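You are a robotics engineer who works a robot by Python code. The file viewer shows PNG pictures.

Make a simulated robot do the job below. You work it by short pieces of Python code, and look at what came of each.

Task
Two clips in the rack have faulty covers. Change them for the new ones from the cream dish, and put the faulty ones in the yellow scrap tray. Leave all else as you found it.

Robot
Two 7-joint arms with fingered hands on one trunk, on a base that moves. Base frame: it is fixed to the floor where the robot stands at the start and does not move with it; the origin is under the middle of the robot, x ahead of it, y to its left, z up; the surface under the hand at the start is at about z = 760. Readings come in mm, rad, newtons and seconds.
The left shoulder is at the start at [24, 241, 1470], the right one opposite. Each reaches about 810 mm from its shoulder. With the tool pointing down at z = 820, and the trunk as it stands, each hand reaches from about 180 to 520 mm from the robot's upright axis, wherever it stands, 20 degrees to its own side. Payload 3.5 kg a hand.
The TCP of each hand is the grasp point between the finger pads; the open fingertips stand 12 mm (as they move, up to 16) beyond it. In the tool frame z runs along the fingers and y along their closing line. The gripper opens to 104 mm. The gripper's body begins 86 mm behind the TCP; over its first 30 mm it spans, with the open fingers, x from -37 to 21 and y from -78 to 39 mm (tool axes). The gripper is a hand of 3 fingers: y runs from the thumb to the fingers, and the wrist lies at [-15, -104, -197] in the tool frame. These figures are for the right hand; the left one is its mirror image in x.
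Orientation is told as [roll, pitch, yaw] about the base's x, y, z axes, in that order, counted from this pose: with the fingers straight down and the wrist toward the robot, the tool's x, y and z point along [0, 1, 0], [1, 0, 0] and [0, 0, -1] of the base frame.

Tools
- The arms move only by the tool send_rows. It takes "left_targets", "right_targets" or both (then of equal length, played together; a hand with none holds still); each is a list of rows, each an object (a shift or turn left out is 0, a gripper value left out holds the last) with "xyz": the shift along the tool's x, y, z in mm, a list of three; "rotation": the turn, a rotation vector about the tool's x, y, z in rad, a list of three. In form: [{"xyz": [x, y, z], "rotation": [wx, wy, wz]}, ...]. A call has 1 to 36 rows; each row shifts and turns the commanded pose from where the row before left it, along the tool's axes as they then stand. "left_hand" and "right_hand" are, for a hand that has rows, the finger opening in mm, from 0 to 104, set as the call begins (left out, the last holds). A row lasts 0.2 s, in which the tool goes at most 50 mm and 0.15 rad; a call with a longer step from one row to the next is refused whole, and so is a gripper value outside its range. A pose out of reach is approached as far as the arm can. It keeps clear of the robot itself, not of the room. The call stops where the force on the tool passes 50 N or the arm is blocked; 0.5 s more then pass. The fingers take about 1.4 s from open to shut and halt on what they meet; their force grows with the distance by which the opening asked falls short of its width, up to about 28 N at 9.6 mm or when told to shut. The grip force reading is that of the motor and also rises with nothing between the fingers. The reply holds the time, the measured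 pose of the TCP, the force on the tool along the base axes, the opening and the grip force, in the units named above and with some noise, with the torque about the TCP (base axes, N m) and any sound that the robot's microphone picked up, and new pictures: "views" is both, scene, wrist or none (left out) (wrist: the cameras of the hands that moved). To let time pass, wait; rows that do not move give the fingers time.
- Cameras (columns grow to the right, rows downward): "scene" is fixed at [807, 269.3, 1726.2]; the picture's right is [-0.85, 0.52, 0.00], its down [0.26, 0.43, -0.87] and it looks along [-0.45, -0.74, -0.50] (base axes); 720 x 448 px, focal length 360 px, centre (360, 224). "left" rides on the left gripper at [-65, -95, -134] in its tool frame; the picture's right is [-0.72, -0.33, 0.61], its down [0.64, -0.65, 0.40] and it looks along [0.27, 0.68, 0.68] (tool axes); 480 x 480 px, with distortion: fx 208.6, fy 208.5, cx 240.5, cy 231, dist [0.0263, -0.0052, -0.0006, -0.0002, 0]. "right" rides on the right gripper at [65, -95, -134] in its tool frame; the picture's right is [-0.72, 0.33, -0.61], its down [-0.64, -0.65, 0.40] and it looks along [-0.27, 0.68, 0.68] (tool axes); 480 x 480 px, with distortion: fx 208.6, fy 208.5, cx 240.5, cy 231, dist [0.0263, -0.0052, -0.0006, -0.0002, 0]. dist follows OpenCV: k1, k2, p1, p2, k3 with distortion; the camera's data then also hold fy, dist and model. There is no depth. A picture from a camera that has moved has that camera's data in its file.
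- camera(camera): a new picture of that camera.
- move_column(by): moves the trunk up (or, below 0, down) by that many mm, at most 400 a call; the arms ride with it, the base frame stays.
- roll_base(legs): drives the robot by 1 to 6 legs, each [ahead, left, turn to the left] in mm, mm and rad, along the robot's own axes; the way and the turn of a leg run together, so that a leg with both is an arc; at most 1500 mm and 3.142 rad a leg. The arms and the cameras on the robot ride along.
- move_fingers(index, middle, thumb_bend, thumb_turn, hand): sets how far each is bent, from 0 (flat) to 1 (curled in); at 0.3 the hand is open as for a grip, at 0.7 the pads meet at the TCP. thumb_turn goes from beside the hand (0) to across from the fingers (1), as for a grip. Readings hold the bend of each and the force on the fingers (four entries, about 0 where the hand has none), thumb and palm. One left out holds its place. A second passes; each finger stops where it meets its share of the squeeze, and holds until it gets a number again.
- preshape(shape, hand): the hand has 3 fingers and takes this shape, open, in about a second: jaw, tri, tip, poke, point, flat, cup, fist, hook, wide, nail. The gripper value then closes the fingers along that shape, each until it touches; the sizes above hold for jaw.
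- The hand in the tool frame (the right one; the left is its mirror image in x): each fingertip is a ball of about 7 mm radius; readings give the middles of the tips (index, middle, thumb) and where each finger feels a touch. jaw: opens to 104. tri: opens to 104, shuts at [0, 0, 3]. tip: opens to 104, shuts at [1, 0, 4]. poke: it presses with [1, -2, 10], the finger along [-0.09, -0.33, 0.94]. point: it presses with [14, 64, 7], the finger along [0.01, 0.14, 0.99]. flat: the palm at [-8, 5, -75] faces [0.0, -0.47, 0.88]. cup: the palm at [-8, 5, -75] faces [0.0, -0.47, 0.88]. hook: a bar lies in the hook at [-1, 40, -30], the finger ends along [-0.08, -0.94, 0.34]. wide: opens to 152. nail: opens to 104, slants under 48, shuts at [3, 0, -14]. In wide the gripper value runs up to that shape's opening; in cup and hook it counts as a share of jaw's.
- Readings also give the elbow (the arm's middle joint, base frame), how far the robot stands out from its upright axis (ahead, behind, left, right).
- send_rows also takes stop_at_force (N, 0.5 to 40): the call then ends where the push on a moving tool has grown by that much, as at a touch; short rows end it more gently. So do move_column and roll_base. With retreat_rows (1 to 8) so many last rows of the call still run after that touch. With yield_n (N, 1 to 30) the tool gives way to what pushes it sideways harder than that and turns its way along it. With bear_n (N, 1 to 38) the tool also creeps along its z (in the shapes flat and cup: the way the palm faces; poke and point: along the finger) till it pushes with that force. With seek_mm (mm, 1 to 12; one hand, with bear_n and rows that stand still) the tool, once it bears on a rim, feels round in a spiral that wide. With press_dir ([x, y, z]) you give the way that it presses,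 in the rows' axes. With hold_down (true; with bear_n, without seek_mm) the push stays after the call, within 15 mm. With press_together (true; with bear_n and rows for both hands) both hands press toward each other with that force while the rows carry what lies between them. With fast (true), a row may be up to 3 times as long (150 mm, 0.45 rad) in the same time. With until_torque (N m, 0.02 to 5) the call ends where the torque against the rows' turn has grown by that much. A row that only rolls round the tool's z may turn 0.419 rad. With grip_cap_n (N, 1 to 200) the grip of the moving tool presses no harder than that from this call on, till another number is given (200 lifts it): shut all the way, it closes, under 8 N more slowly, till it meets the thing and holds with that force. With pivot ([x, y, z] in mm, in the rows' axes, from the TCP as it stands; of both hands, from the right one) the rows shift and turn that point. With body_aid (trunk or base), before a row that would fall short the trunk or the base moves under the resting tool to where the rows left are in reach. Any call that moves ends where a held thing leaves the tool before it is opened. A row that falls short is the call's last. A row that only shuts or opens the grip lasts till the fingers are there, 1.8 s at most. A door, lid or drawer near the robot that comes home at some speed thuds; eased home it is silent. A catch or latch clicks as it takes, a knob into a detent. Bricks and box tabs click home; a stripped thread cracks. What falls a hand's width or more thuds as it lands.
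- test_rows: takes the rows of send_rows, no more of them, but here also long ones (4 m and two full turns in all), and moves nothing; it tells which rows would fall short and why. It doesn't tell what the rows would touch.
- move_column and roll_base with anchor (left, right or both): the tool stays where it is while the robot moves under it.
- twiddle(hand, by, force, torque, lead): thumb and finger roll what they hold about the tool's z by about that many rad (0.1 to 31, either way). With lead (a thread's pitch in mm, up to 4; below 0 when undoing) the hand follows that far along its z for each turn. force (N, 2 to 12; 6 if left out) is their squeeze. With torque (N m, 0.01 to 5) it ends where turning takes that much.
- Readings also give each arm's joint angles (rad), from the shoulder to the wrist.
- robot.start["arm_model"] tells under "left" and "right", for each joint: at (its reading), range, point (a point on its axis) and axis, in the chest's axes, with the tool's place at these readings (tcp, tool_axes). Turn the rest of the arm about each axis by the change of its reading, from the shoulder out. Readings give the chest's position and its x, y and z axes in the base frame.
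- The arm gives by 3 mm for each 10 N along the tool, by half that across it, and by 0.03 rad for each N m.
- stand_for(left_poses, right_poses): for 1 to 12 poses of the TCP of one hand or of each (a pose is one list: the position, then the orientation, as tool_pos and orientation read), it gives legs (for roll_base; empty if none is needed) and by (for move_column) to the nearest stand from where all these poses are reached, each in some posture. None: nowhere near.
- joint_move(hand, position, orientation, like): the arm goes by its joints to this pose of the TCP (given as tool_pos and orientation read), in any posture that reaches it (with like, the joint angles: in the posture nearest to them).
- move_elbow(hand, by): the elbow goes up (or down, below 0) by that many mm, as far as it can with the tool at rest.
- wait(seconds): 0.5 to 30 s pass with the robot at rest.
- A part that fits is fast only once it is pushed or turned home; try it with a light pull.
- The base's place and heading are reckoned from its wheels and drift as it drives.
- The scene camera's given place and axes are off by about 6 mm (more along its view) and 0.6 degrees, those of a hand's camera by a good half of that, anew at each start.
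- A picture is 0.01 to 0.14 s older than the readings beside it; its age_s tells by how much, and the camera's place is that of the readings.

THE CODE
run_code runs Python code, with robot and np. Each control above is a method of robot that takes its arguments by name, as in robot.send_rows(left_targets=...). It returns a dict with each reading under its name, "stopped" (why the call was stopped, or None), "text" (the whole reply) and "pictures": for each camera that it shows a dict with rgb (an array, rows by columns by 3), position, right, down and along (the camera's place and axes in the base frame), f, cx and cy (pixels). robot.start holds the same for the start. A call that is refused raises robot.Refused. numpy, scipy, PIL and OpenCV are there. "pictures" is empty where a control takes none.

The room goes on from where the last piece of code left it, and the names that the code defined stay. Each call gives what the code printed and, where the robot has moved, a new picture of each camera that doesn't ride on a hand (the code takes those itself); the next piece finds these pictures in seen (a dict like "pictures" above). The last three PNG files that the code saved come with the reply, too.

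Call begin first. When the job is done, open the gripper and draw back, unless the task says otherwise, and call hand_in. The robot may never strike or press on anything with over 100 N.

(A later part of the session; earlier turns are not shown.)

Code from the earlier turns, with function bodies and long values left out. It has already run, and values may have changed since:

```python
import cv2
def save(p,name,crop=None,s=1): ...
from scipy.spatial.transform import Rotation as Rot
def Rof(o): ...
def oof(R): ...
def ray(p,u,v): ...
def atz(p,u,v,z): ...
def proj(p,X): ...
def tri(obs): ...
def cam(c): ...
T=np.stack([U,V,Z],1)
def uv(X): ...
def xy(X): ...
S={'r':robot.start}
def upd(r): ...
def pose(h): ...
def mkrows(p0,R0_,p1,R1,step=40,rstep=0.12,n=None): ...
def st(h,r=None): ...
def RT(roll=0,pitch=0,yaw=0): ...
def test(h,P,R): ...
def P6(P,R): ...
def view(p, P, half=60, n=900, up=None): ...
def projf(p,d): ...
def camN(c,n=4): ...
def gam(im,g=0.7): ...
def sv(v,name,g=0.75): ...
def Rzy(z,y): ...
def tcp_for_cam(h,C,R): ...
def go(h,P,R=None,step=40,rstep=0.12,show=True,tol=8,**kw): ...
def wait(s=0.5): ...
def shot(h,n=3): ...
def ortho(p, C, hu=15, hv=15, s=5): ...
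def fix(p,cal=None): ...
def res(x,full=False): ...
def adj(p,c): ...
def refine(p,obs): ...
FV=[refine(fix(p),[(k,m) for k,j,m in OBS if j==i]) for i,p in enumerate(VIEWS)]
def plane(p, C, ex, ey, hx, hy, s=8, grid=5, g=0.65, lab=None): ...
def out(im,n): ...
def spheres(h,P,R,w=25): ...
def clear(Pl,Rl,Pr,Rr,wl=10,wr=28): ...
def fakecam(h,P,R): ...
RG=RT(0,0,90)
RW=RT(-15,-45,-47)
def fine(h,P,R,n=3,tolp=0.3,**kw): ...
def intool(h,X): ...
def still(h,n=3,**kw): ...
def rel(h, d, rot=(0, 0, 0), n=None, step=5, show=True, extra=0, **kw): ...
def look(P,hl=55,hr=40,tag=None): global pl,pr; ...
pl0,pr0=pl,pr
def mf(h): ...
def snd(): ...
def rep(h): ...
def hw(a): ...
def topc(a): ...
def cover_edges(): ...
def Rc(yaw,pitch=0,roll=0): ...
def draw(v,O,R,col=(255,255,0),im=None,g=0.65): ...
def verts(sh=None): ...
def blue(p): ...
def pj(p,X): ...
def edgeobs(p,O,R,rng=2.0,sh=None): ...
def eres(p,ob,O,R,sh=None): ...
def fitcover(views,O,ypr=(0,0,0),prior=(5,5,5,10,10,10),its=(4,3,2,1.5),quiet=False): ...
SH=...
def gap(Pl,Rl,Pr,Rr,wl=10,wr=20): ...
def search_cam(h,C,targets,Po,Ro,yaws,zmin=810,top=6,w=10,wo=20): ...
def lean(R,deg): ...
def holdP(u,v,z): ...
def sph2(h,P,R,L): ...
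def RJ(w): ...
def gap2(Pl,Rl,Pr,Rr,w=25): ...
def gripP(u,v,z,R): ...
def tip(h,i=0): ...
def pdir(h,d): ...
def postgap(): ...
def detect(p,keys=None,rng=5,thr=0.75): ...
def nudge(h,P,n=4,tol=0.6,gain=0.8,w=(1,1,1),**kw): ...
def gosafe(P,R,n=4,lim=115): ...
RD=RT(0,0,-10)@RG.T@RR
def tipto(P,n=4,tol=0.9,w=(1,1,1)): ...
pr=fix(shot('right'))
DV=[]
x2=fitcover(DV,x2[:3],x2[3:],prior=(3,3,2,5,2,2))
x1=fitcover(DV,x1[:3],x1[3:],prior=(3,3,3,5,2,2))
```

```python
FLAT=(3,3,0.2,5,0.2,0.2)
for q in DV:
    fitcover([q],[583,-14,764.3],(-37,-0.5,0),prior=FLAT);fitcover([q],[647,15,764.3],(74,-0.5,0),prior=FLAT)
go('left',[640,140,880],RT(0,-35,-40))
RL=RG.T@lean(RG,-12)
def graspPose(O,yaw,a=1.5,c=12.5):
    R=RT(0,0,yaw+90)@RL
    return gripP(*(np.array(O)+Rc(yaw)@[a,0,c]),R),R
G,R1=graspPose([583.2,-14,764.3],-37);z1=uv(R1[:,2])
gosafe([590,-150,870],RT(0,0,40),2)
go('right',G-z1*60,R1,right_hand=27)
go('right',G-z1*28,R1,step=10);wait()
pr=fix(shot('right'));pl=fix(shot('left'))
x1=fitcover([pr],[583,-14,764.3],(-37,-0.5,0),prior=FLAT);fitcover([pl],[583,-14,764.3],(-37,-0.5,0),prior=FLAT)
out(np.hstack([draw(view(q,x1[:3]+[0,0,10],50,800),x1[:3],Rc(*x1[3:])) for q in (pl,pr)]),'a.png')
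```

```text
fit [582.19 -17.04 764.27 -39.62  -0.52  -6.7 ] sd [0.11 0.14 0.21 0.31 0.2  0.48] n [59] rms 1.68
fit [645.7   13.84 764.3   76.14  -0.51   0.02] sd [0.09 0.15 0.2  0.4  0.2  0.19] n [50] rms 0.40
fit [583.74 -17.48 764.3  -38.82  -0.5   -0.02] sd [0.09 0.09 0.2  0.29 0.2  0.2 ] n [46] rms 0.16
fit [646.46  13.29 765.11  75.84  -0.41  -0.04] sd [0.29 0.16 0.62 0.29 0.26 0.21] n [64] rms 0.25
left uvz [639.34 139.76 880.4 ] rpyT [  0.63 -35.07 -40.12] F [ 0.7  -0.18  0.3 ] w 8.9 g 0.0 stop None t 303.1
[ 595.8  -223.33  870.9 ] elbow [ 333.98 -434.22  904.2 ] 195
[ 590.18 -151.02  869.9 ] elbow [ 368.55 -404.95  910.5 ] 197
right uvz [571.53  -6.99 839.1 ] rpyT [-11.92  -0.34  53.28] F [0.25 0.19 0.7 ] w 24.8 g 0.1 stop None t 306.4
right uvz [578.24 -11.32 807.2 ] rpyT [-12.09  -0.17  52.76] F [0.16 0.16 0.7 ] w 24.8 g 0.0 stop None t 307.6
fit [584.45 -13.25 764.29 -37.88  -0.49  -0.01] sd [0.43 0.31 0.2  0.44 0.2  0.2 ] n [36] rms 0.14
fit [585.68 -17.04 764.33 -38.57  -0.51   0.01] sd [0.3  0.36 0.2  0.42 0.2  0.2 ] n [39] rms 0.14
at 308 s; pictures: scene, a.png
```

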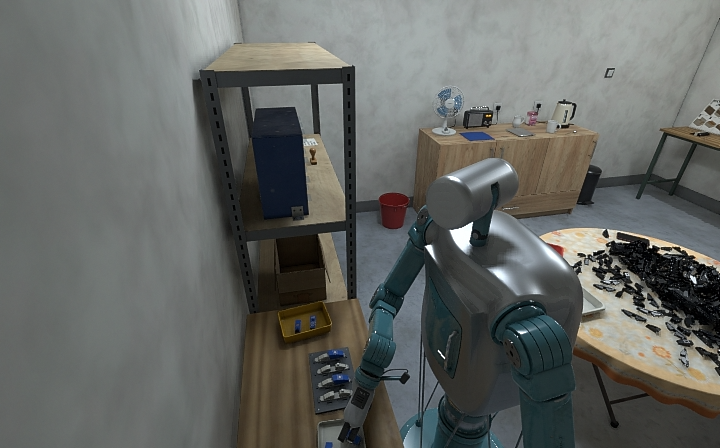

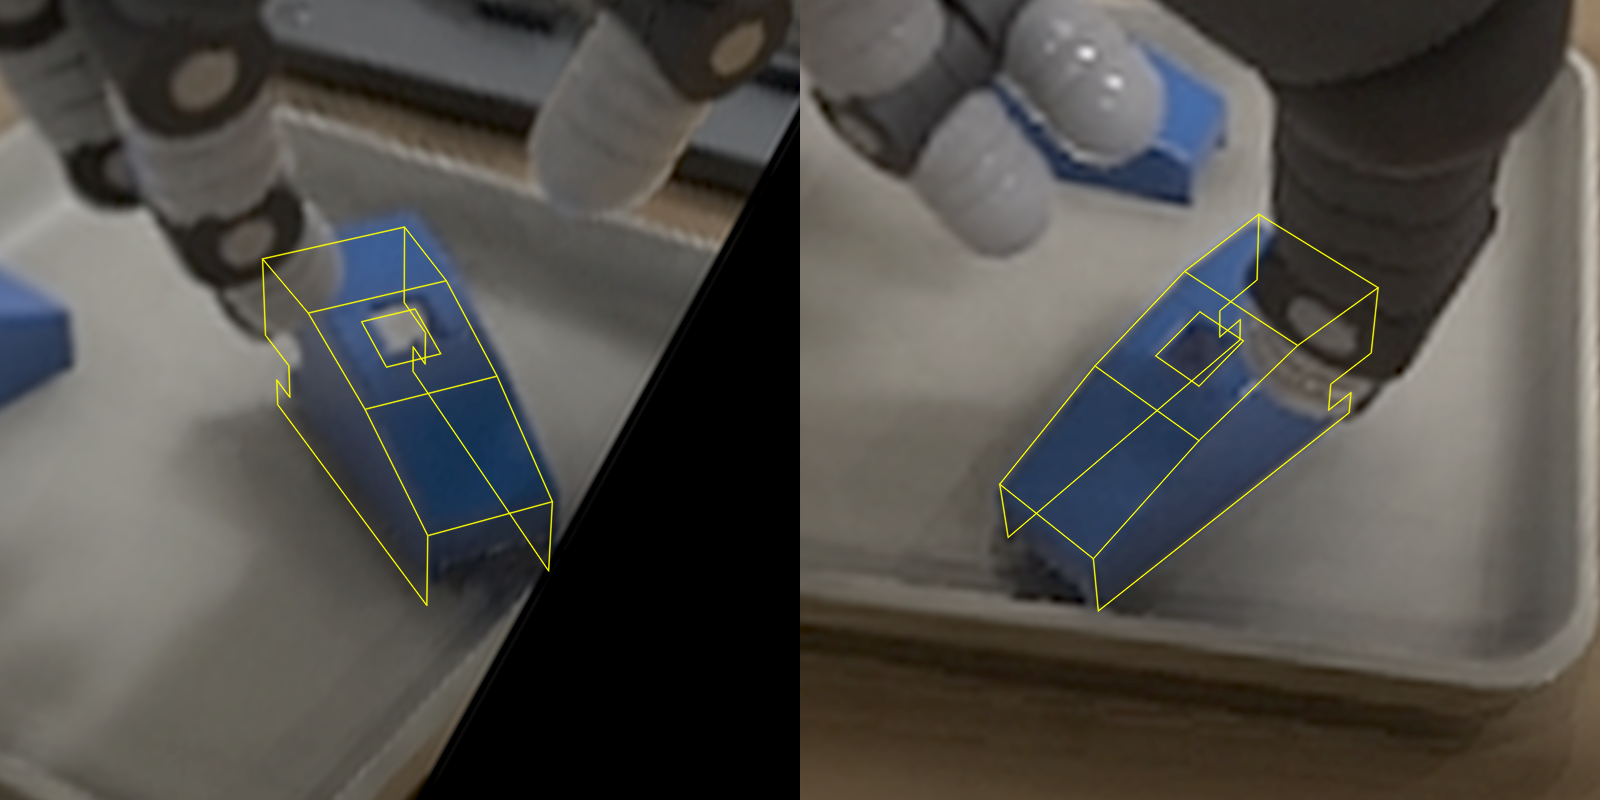

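```python
x1=fitcover([pr,pl]+DV,[584,-15,766],(-38,-0.5,0),prior=(3,3,3,5,0.2,0.2))
x1=fitcover([pr,pl],x1[:3],(-38,-0.5,0),prior=(3,3,3,5,0.2,0.2))
G,R1=graspPose(x1[:3],x1[3],c=12);z1=uv(R1[:,2]);print(G)
go('right',G-z1*18,R1,step=5)
nudge('right',G-z1*16)
rel('right',z1*15,step=2,stop_at_force=2.5)
nudge('right',G,stop_at_force=2.5);print(S['r'].get('right_touch'))
still('right',5,right_hand=0,grip_cap_n=5);rep('right')
still('right',4,right_hand=0,grip_cap_n=20);rep('right');print(S['r']['right_fingertips'],S['r'].get('right_touch'),S['r']['right_finger forces'])
rel('right',[0,0,40],step=6);wait()
pr=fix(shot('right'));pl=fix(shot('left'))
p0,Ra=pose('right');O=x1[:3]+uv(p0)-G
xh=fitcover([pr,pl],O,x1[3:],prior=(2,2,2,3,3,3))
out(np.hstack([draw(view(q,xh[:3]+[0,0,10],40,800),xh[:3],Rc(*xh[3:])) for q in (pl,pr)]),'a.png')
```

```text
fit [583.71 -15.38 767.24 -38.99  -0.42  -2.19] sd [0.1  0.09 0.12 0.21 0.23 0.47] n [35, 40, 67, 21] rms 0.71
fit [584.25 -14.45 766.17 -38.55  -0.52  -0.05] sd [0.21 0.17 0.1  0.28 0.19 0.21] n [35, 39] rms 0.16
[584.85 -14.93 781.6 ]
right uvz [582.47 -13.12 799.7 ] rpyT [-11.63   0.11  51.5 ] F [0.5  0.39 0.2 ] w 24.8 g 0.1 stop None t 308.8
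[582.23 -13.63 797.2 ] [-11.63   0.11  51.61] F [0.59 0.28 0.05] Tq [-0.02  0.03  0.02] w 24.8 g 0.1 None []
right uvz [584.31 -15.66 782.1 ] rpyT [-11.63   0.11  51.61] F [-0.34 -0.23 -0.1 ] w 24.8 g 0.0 stop None t 313.6
[584.94 -13.21 781.2 ] [-11.63   0.11  51.61] F [ 0.21 -0.18  0.11] Tq [-0.01 -0.    0.05] w 24.8 g 0.0 None []
None
[584.94 -13.21 781.1 ] [-11.63   0.11  51.61] F [0.13 0.02 0.05] Tq [0.03 0.02 0.01] w 14.6 g 5.0 None []
[584.94 -13.21 781.1 ] [-11.63   0.11  51.61] F [ 0.11 -0.02  0.02] Tq [-0.01  0.01 -0.01] w 12.1 g 19.7 None []
[[6.2, 11.8, 4.8], [-11.0, 13.2, 3.9], [-0.2, -14.7, 2.5]] [[5.8, 7.7, 4.5], [-11.1, 9.0, 2.8], [0.4, -9.4, 2.7]] [12.7, 5.9, 0.1, 0.0, 18.6, 0.1]
right uvz [585.18 -12.7  820.1 ] rpyT [-11.63   0.    51.61] F [ 0.33 -0.94 -0.2 ] w 12.1 g 20.0 stop None t 321.4
fit [584.31 -14.52 805.99 -37.46  -0.83  -1.4 ] sd [0.32 0.29 0.1  0.49 0.46 1.53] n [30, 34] rms 0.24
at 322 s; pictures: scene, a.png
```

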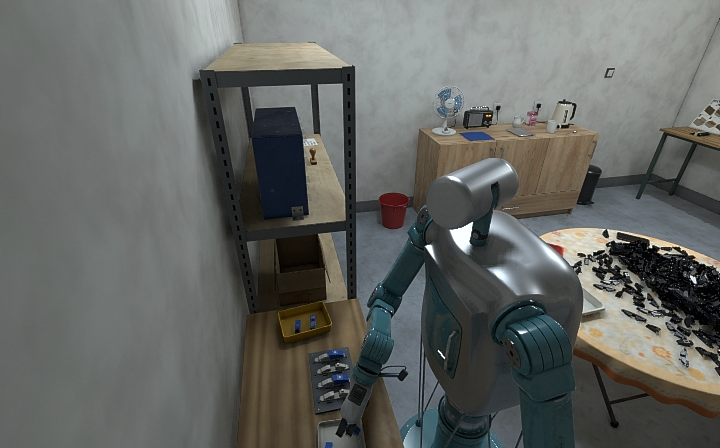

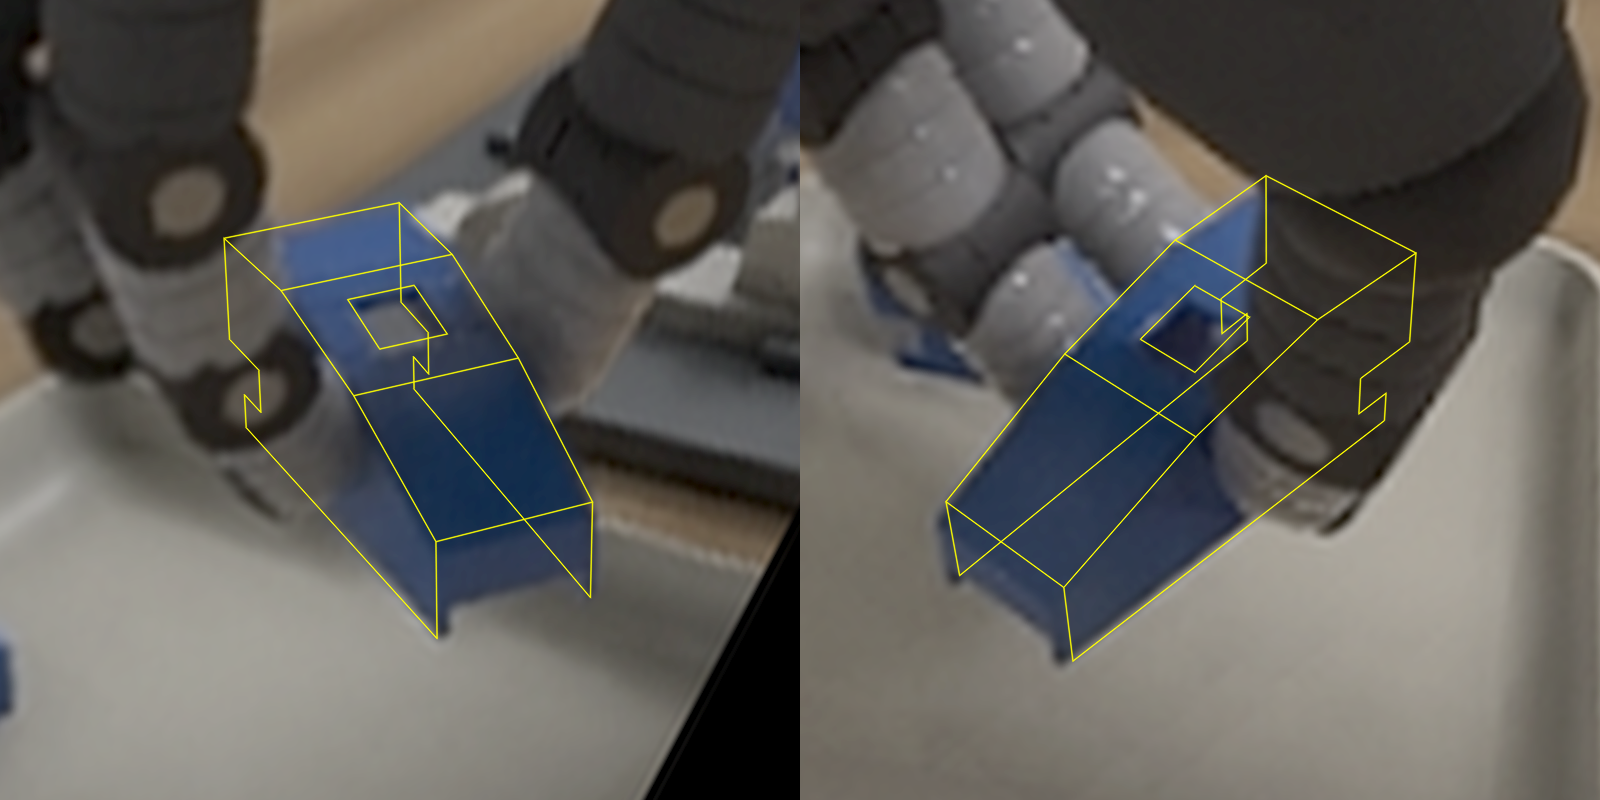

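```python
def cover_edges():
    a0,c0,a1,c1,a2,c2,a3,c3,w0,w1,b0=SH
    PR=[(a0,b0),(a0,c0),(a1,c1),(a2,c2),(a3,c3),(a3,8.3),(13.8,8.3),(13.8,3.5),(18.3,3.5),(18.3,0)]
    hw=lambda a:w0+(a-a0)*(w1-w0)/(a3-a0)
    E=[]
    for s in (1,-1):
        pts=[(a,s*hw(a),c) for a,c in PR];E+=[(pts[i],pts[(i+1)%len(pts)]) for i in range(len(pts))]
    for a,c in PR[1:5]:E.append(((a,hw(a),c),(a,-hw(a),c)))
    w=[(a,b,np.interp(a,[a1,a2],[c1,c2])-0.4) for a,b in [(-3.7,3.6),(3.9,3.6),(3.9,-3.6),(-3.7,-3.6)]]
    return np.array(E+[(w[i],w[(i+1)%4]) for i in range(4)],float)
def sethold(x,h='right'):
    global HO,HR
    p0,Ra=pose(h);Rt=T.T@Ra;HO=Rt.T@(x[:3]-uv(p0));HR=Rt.T@Rc(*x[3:]);print('in hand',HO)
def coverpose(h='right'):
    p0,Ra=pose(h);Rt=T.T@Ra
    e=Rot.from_matrix(Rt@HR).as_euler('xyz',degrees=True)
    return np.array(list(uv(p0)+Rt@HO)+[e[2],e[1],e[0]])
def toolfor(O,ypr=(0,0,0)):
    Rt=Rc(*ypr)@HR.T;return np.array(O)-Rt@HO,T@Rt
sethold(xh)
rel('right',[0,0,25],step=10)
P,R=toolfor([575,-290,830],(-25,0,0));gosafe(P,R,3)
RW=RT(-15,-45,-47);PW3=tcp_for_cam('left',[515,-100,856],RW)
print(gap(PW3,RW,*toolfor([582,-228,777])),gap(PW3,RW,*toolfor([582,-228,810])))
go('left',PW3+[0,80,40],RW);go('left',PW3,RW,step=15,stop_at_force=4);wait()
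pl=fix(shot('left'));pr=fix(shot('right'));B3=[pl,pr]
for q in (pl,pr):
    print([(k,d[:2].tolist(),round(mx,2)) for k,d,mx,m in detect(q)])
out(np.hstack([gam(view(q,[585,-228,785],45,800)['rgb'],0.65) for q in B3]),'a.png')
```

```text
in hand [ 2.31 -1.72 13.53]
right uvz [586.95 -14.41 846.3 ] rpyT [-11.63   0.    51.61] F [-0.77  1.   -0.9 ] w 12.1 g 19.7 stop None t 322.9
[ 581.47 -105.87  845.5 ] elbow [ 404.38 -419.21  933.2 ] 167
[ 580.45 -195.23  844.9 ] elbow [ 377.58 -508.8   959.3 ] 114
Traceback (most recent call last):
  File "code62", line 23, in <module>
    P,R=toolfor([575,-290,830],(-25,0,0));gosafe(P,R,3)
                                          ~~~~~~^^^^^^^
  File "code49", line 7, in gosafe
    if postgap()<lim: raise RuntimeError('post')
                      ^^^^^^^^^^^^^^^^^^^^^^^^^^
RuntimeError: post
at 325 s; pictures: scene
```

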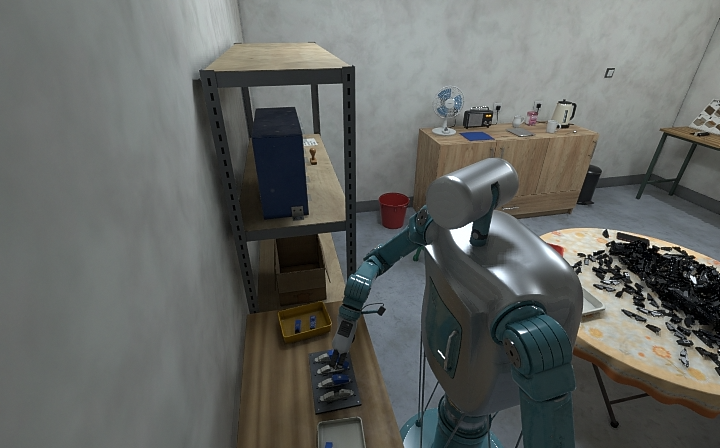

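```python
r=upd(robot.move_elbow(hand='right',by=-45));print(uv(r['right_elbow']),postgap(),r['right_joint angles'])
P,R=toolfor([570,-170,825],(0,0,0));gosafe(P,R,2)
RW=RT(-15,-45,-47);PW3=tcp_for_cam('left',[515,-100,856],RW)
print(gap(PW3,RW,P,R),gap(PW3,RW,*toolfor([582,-228,777])),gap(PW3,RW,*toolfor([582,-228,810])))
wait();pr=fix(shot('right'))
print([(k,d[:2].tolist(),round(mx,2)) for k,d,mx,m in detect(pr)])
out(np.vstack([plane(pr,[595,-228,z],[-1,0,0],[0,-1,0],55,16,10) for z in (796,776)]),'a.png');B3r=pr
```

```text
[ 336.54 -456.95  910.6 ] 178 [0.365, 0.389, -0.599, 2.232, 0.494, -1.452, -0.25]
[ 574.24 -182.35  842.1 ] elbow [ 349.59 -470.92  925.4 ] 160
[ 568.89 -169.18  837.5 ] elbow [ 369.07 -466.32  926.3 ] 148
(np.float64(4.440012777116365), np.float64(801.2212970562551), np.float64(826.0862054549892)) (np.float64(24.583040310115223), np.float64(801.2212970562551), np.float64(778.0862054549892)) (np.float64(28.197845049139737), np.float64(801.2212970562551), np.float64(811.0862054549892))
[('s2', [1.7999999999999998, 3.2], 0.94), ('s3', [-1.0, 1.0], 0.77), ('s4', [1.6, 1.0], 0.93)]
at 329 s; pictures: scene, a.png
```

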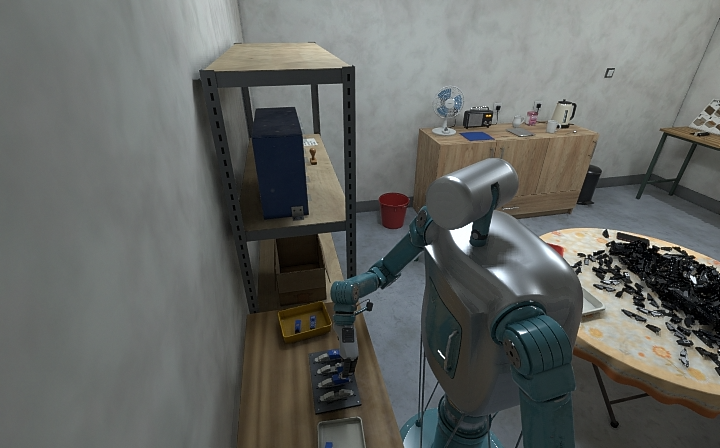

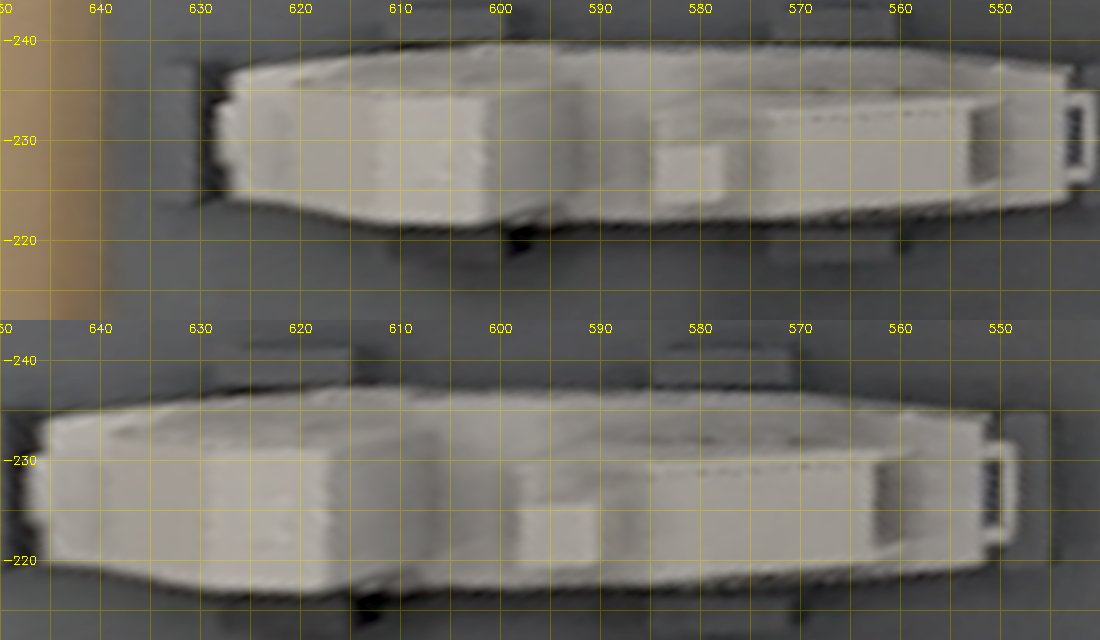

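```python
P,R=toolfor([580.5,-227.5,815],(0,0,0));gosafe(P,R,2)
go('left',PW3+[0,80,40],RW);go('left',PW3,RW,step=15,stop_at_force=4)
P,R=toolfor([580.5,-227.5,802],(0,0,0));go('right',P,R,step=4,stop_at_force=2.5);wait()
pl=fix(shot('left',4));pr=fix(shot('right',4))
for q in (pl,pr):
    print([(k,d[:2].round(1).tolist(),round(mx,2)) for k,d,mx,m in detect(q)])
xc=coverpose();print(xc)
out(np.hstack([draw(view(q,[585,-228,795],45,800),xc[:3],Rc(*xc[3:])) for q in (pl,pr)]),'a.png')
save(pl,'b.png',s=2)
```

```text
[ 575.25 -197.04  834.1 ] elbow [ 362.27 -487.46  935.3 ] 138
[ 580.35 -226.73  829.  ] elbow [ 351.18 -509.35  945.8 ] 127
left uvz [ 650.8  -125.03  860.2 ] rpyT [-14.9  -44.92 -46.88] F [ 0.12  0.25 -0.4 ] w 8.9 g 0.0 stop None t 332.3
left uvz [ 651.58 -208.04  819.2 ] rpyT [-15.24 -44.98 -46.99] F [ 0.12  0.25 -0.2 ] w 8.9 g 0.0 stop None t 336.4
right uvz [ 581.03 -225.33  815.7 ] rpyT [-11.17  -1.55  89.26] F [-0.26  0.76 -0.3 ] w 11.3 g 20.2 stop None t 337.5
[('s1', [0.4, -1.6], 0.77), ('s2', [1.2, -1.0], 0.8)]
[('s1', [-1.8, 0.6], 0.76), ('s4', [-0.4, 1.0], 0.96), ('fr', [-0.0, 1.2], 0.9)]
[ 581.33 -226.58  801.94    0.17   -0.4     0.27]
at 338 s; pictures: scene, a.png, b.png
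```

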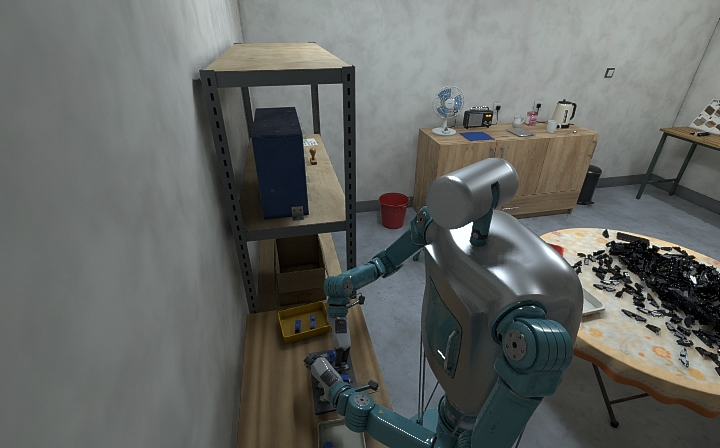

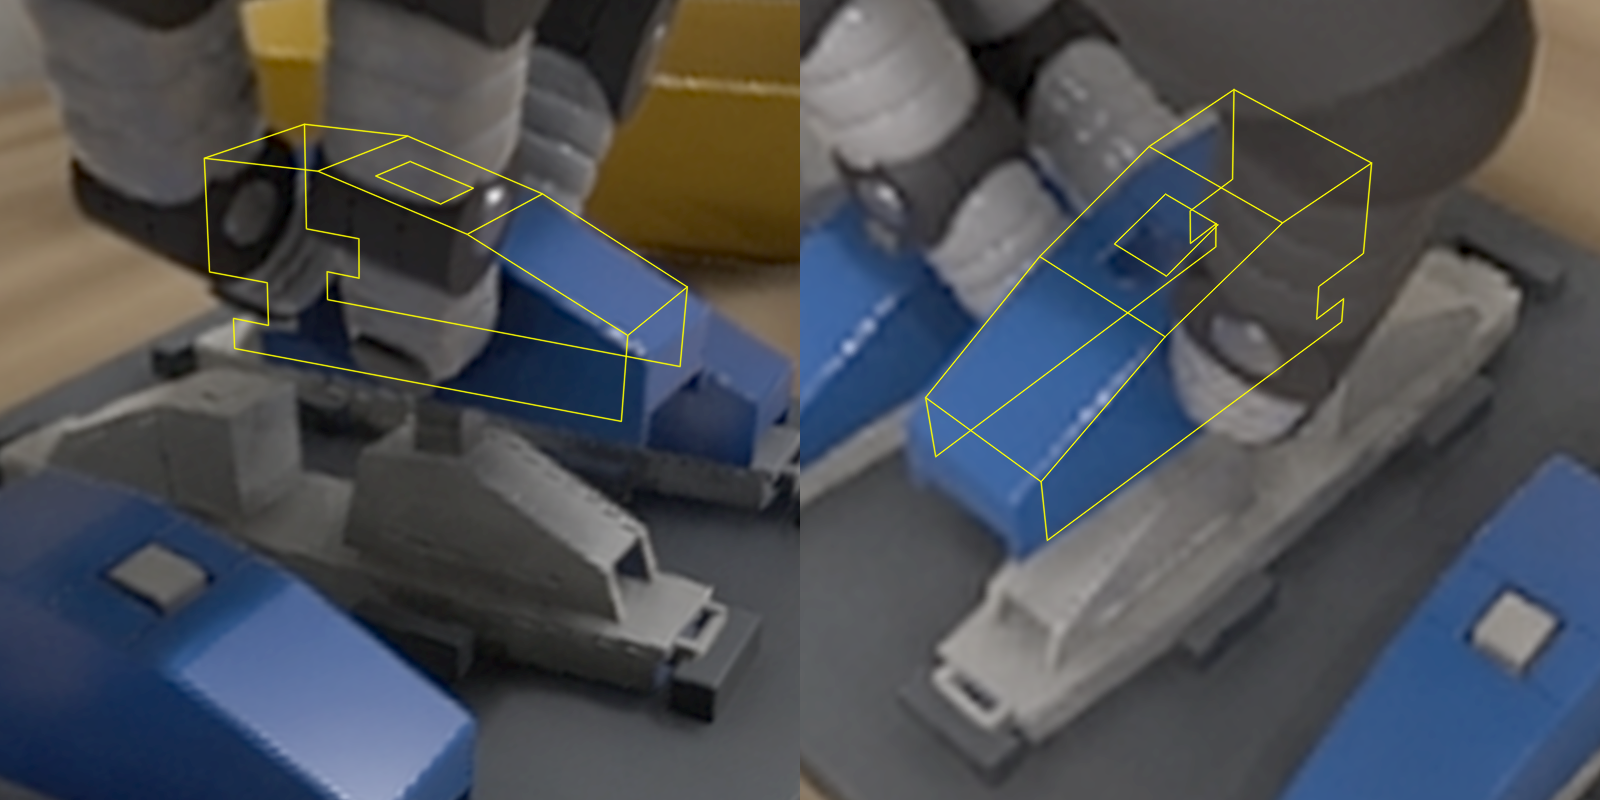

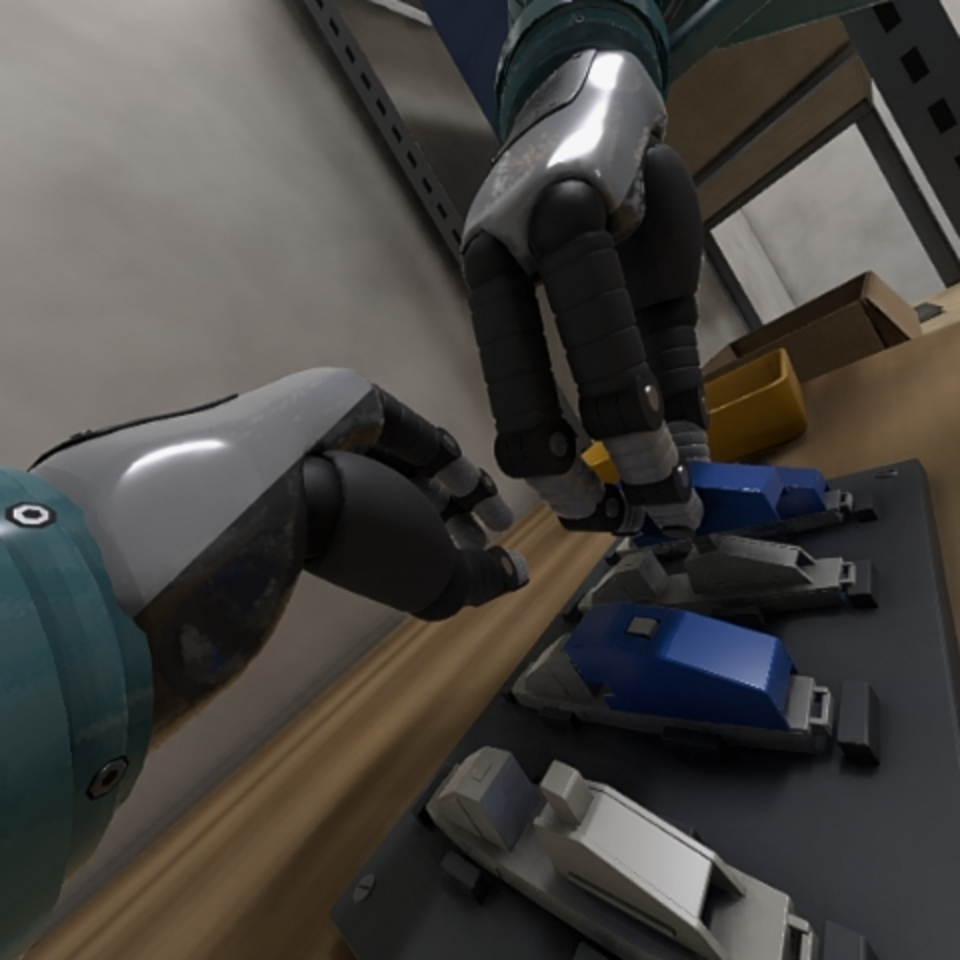

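```python
def crop(p,box=(180,235,280,315),s=7): return gam(cv2.resize(np.asarray(p['rgb'])[box[1]:box[3],box[0]:box[2]],None,fx=s,fy=s,interpolation=cv2.INTER_CUBIC),0.65)
pr_a=pr;wait(5);pr=fix(shot('right',4));pl=fix(shot('left',4));print(S['r']['right_fingertips'],S['r'].get('right_touch'),S['r']['right_width'])
out(np.vstack([np.hstack([crop(B3r),crop(pr_a)]),np.hstack([crop(pr),crop(pr0)])]),'b.png')
xh=fitcover([pr,pl],xc[:3]+[-2.5,0,-0.5],xc[3:],prior=(2,2,2,3,3,3))
out(np.hstack([draw(view(q,[580,-228,795],40,800),xh[:3],Rc(*xh[3:])) for q in (pl,pr)]),'a.png')
```

```text
[[6.2, 11.8, 4.8], [-12.0, 13.6, 3.8], [0.7, -14.9, 3.0]] [[6.2, 8.6, 4.2], [-12.0, 8.7, 3.3], [-0.3, -10.6, 3.8]] 11.3
fit [ 579.36 -227.23  800.59   -1.93   -1.13   -2.5 ] sd [0.22 0.18 0.06 0.43 0.26 0.8 ] n [25, 42] rms 0.17
at 343 s; pictures: scene, b.png, a.png
```

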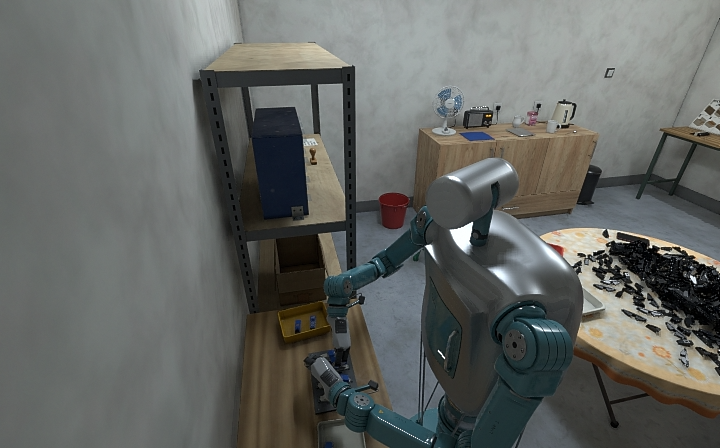

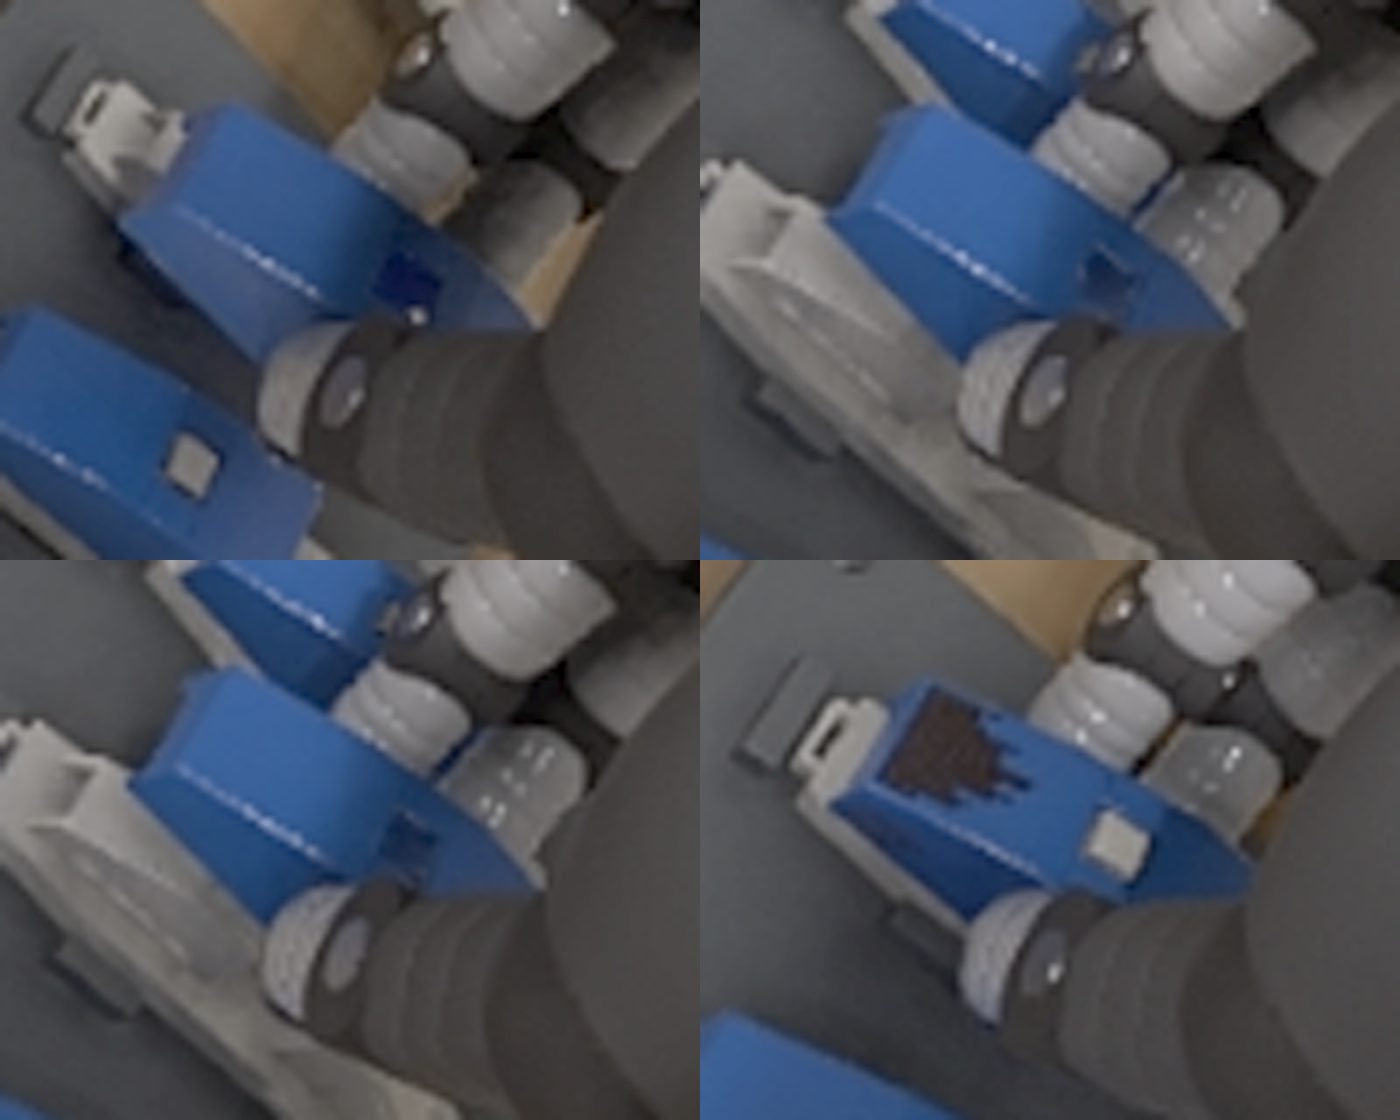

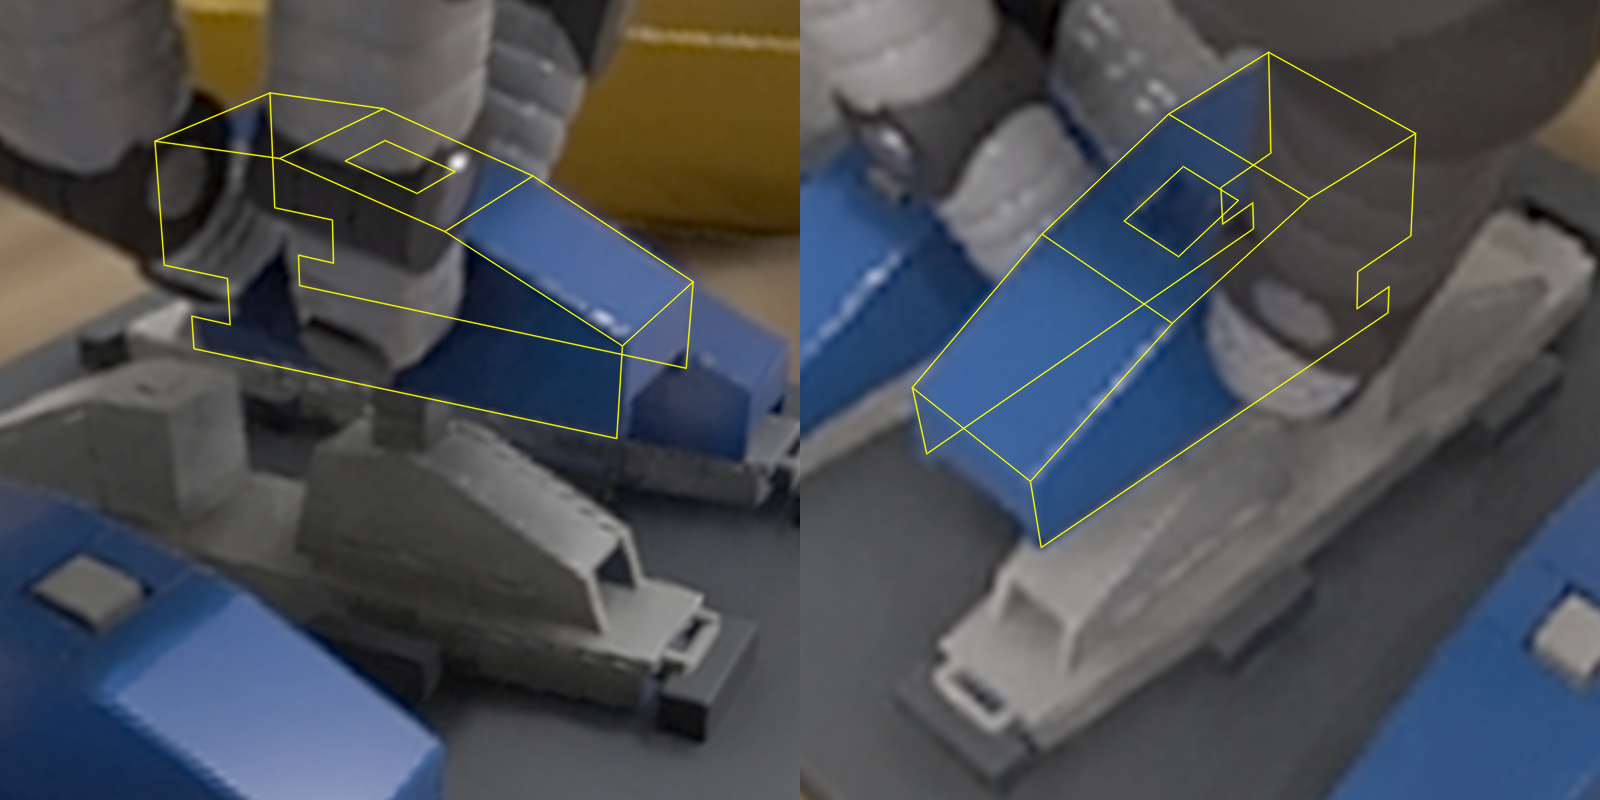

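```python
sethold(xh)
va=view(pl,[580,-228,795],40,800);vb=view(pr,[580,-228,795],40,800)
for nm,a,b in [('boss L',(590,567),(200,572)),('boss R',(626,528),(262,622)),('loop L',(684,660),(135,676)),('loop R',(720,618),(205,728)),('foot L',(603,630),(195,620)),('foot R',(640,583),(272,668))]:
    X,e=tri([(va,*a),(vb,*b)]);print(nm,uv(X),e)
zl=777.5
ims=[plane(q,[556,-228,zl],[0,-1,0],[1,0,0],13,13,15,grid=2) for q in (pl,pr,FV[10],FV[9])]
ims2=[plane(q,[556,v,zl],[0,-1,0],[1,0,0],13,13,15,grid=2) for q,v in ((FV[11],-228),(FV[0],-228),(FV[6],-228),(FV[5],-228))]
out(np.vstack([np.hstack(ims),np.hstack(ims2)]),'a.png')
```

```text
in hand [ 4.62 -2.37 14.43]
boss L [ 556.82 -222.99  784.44] [0.3, 0.3]
boss R [ 556.75 -231.95  784.45] [0.2, 0.2]
loop L [ 547.13 -223.32  776.94] [0.3, 0.3]
loop R [ 547.29 -232.91  776.71] [0.3, 0.3]
foot L [ 555.29 -223.12  777.99] [0.2, 0.2]
foot R [ 555.91 -233.29  778.17] [0.4, 0.4]
at 343 s; pictures: a.png
```

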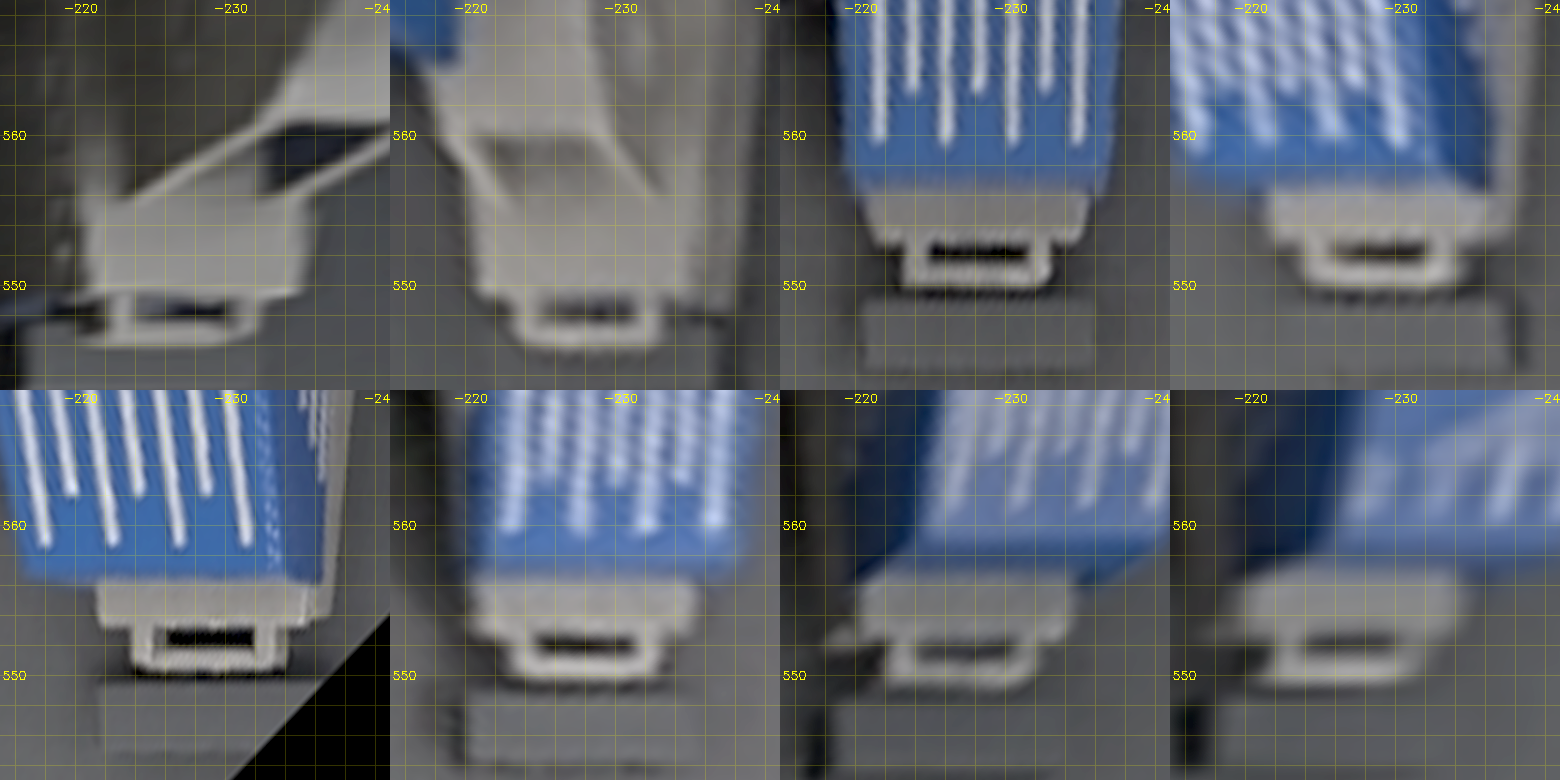

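```python
def patch(p,C,hu,hv,s=8):
    return cv2.cvtColor(ortho(p,C,hu,hv,s),cv2.COLOR_RGB2GRAY).astype(np.float32)
def setref(C):
    global REF,REFC
    REFC=np.array(C,float);REF={'left':patch(pl,C,3.5,7),'right':patch(pr,C,3.5,7)}
def reg(p):
    s=8;rng=4;im=patch(p,REFC,3.5+rng,7+rng)
    c=cv2.matchTemplate(im,REF[p['h']],cv2.TM_CCOEFF_NORMED);_,mx,_,(x,y)=cv2.minMaxLoc(c)
    d=np.array([-(y/s-rng),-(x/s-rng),0]);q=dict(p);q['position']=p['position']-xy(d)
    return q,d,mx
def measure(show=True,h='right',prior=(1.5,1.5,1.5,1,1,1)):
    global pl,pr,xm
    wait(0.5);pl=fix(shot('left'));pr=fix(shot('right'))
    ql,dl,ml=reg(pl);qr,dr,mr=reg(pr);xc=coverpose(h)
    x0=xc.copy();x0[:3]-=(dr if h=='right' else dl)
    xm=fitcover([qr,ql],x0[:3],x0[3:],prior=prior,its=(3,2,1.5),quiet=True)
    print('by arm',xc,'seen',xm,'reg L',dl[:2],'%.2f'%ml,'R',dr[:2],'%.2f'%mr,'F',mf(h))
    if show: out(np.hstack([draw(view(q,TG+[-5,0,12],40,800),xm[:3],Rc(*xm[3:])) for q in (ql,qr)]),'a.png')
    return xm
TG=np.array([578.8,-227.9,777.5]);setref([548,-227.8,777.3])
def correct(z,gain=0.8,rot=True,h='right',**kw):
    d=np.array([TG[0],TG[1],z])-xm[:3];d[:2]*=gain
    rv=Rot.from_matrix(Rc(*xm[3:]).T).as_rotvec(degrees=True) if rot else np.zeros(3)
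    p0=uv(pose(h)[0]);arm=p0-coverpose(h)[:3]
    d=d+Rot.from_rotvec(np.radians(rv)).apply(arm)-arm
    return rel(h,d,rv,step=2,extra=2,show=False,**kw)
measure(False)
correct(797);measure()
```

```text
by arm [ 579.36 -227.23  800.59   -1.93   -1.13   -2.5 ] seen [ 579.44 -227.26  800.62   -1.99   -1.13   -2.67] reg L [-0. -0.] 1.00 R [ 0.12 -0.  ] 1.00 F [-0.02  0.08  0.11]
by arm [ 577.93 -228.07  797.16   -0.24    0.07    0.11] seen [ 578.63 -227.6   798.26   -0.48    0.69   -3.72] reg L [ 0.12 -0.25] 0.99 R [-0.25  0.5 ] 0.96 F [ 0.21 -0.14  0.  ]
at 345 s; pictures: scene, a.png
```

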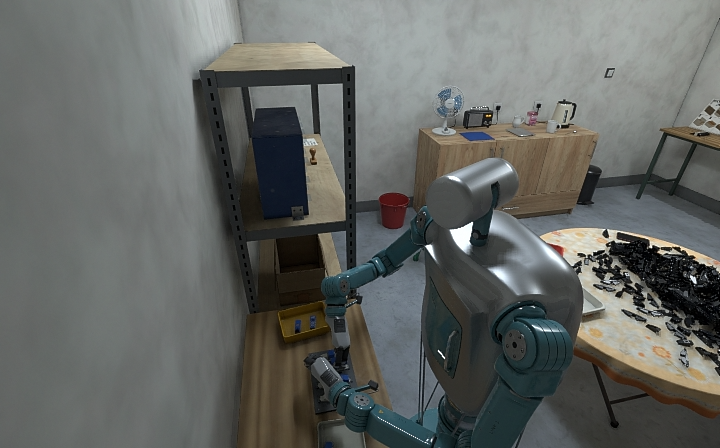

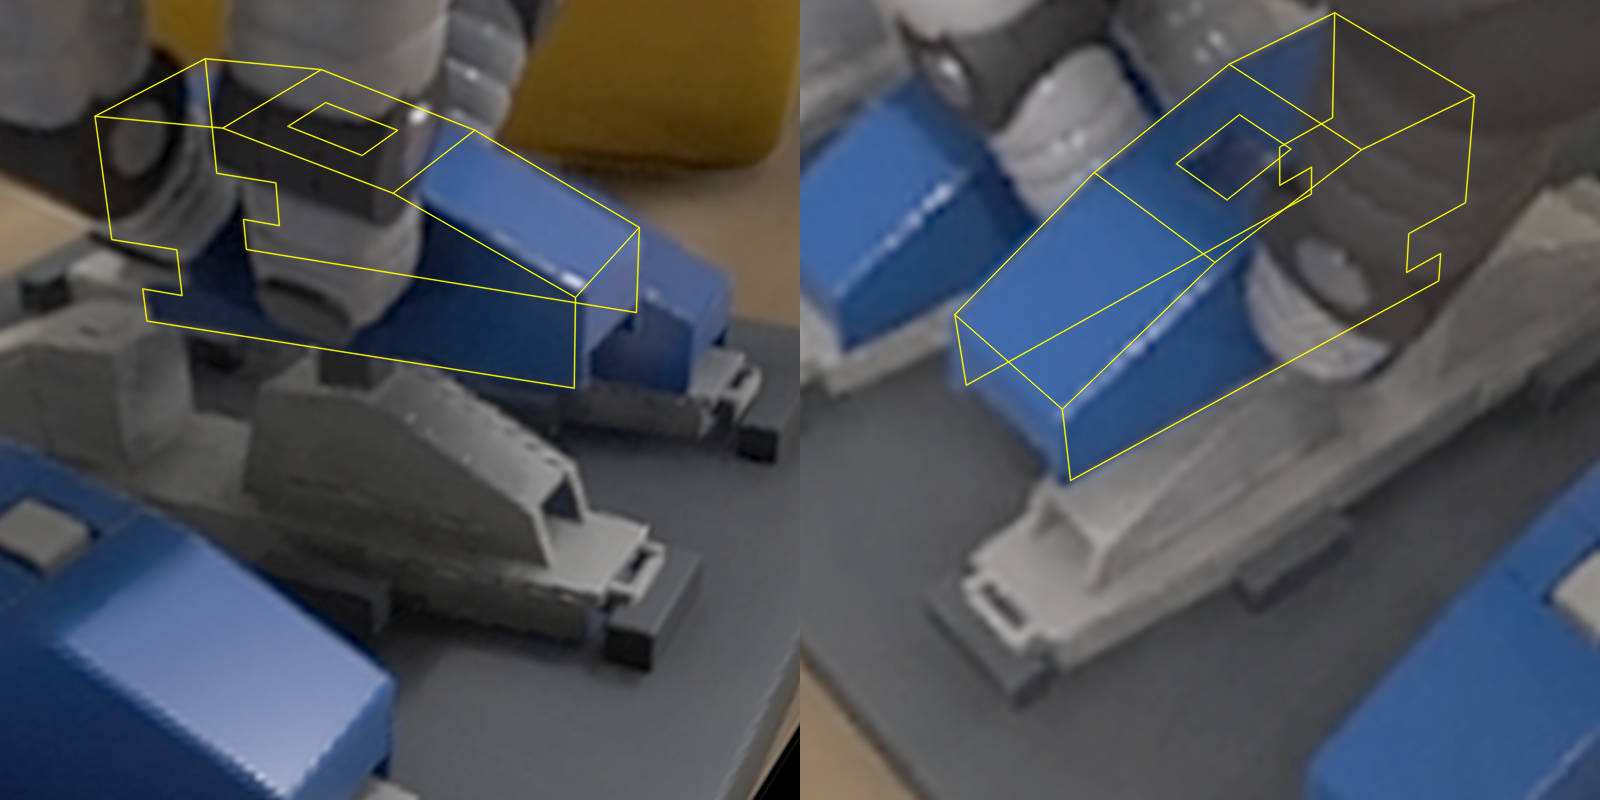

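```python
pl=fix(shot('left',6));pr=fix(shot('right',6))
C=xm[:3]+[-26,0,-3];va=view(pl,C,18,800);vb=view(pr,C,18,800)
out(np.hstack([gam(va['rgb'],0.5),gam(vb['rgb'],0.5)]),'a.png')
rep('right')
search_cam('left',[480,-222,840],[[550,-228,775],[556,-228,810]],uv(pose('right')[0]),pose('right')[1],range(-30,41,10),zmin=803)
```

```text
[ 579.94 -226.77  812.3 ] [-10.03  -4.18  90.92] F [ 0.21 -0.14  0.  ] Tq [ 0.01  0.   -0.01] w 11.3 g 20.0 None []
gap 2 low 806 (-15, -55, 10) [ 646.77 -164.06  833.93] [412.29 359.6 ]
gap -10 low 813 (0, -55, -10) [ 653.05 -186.51  840.96] [401.53 359.49]
gap -14 low 806 (-15, -55, 0) [ 654.3  -193.9   833.93] [369.95 374.56]
gap -16 low 809 (15, -45, -20) [ 651.29 -180.62  827.55] [392.47 299.37]
gap -24 low 813 (0, -55, -20) [ 656.58 -217.1   840.96] [366.5 383.5]
gap -26 low 806 (-15, -55, -10) [ 656.53 -224.59  833.93] [333.19 393.14]
at 345 s; pictures: a.png
```

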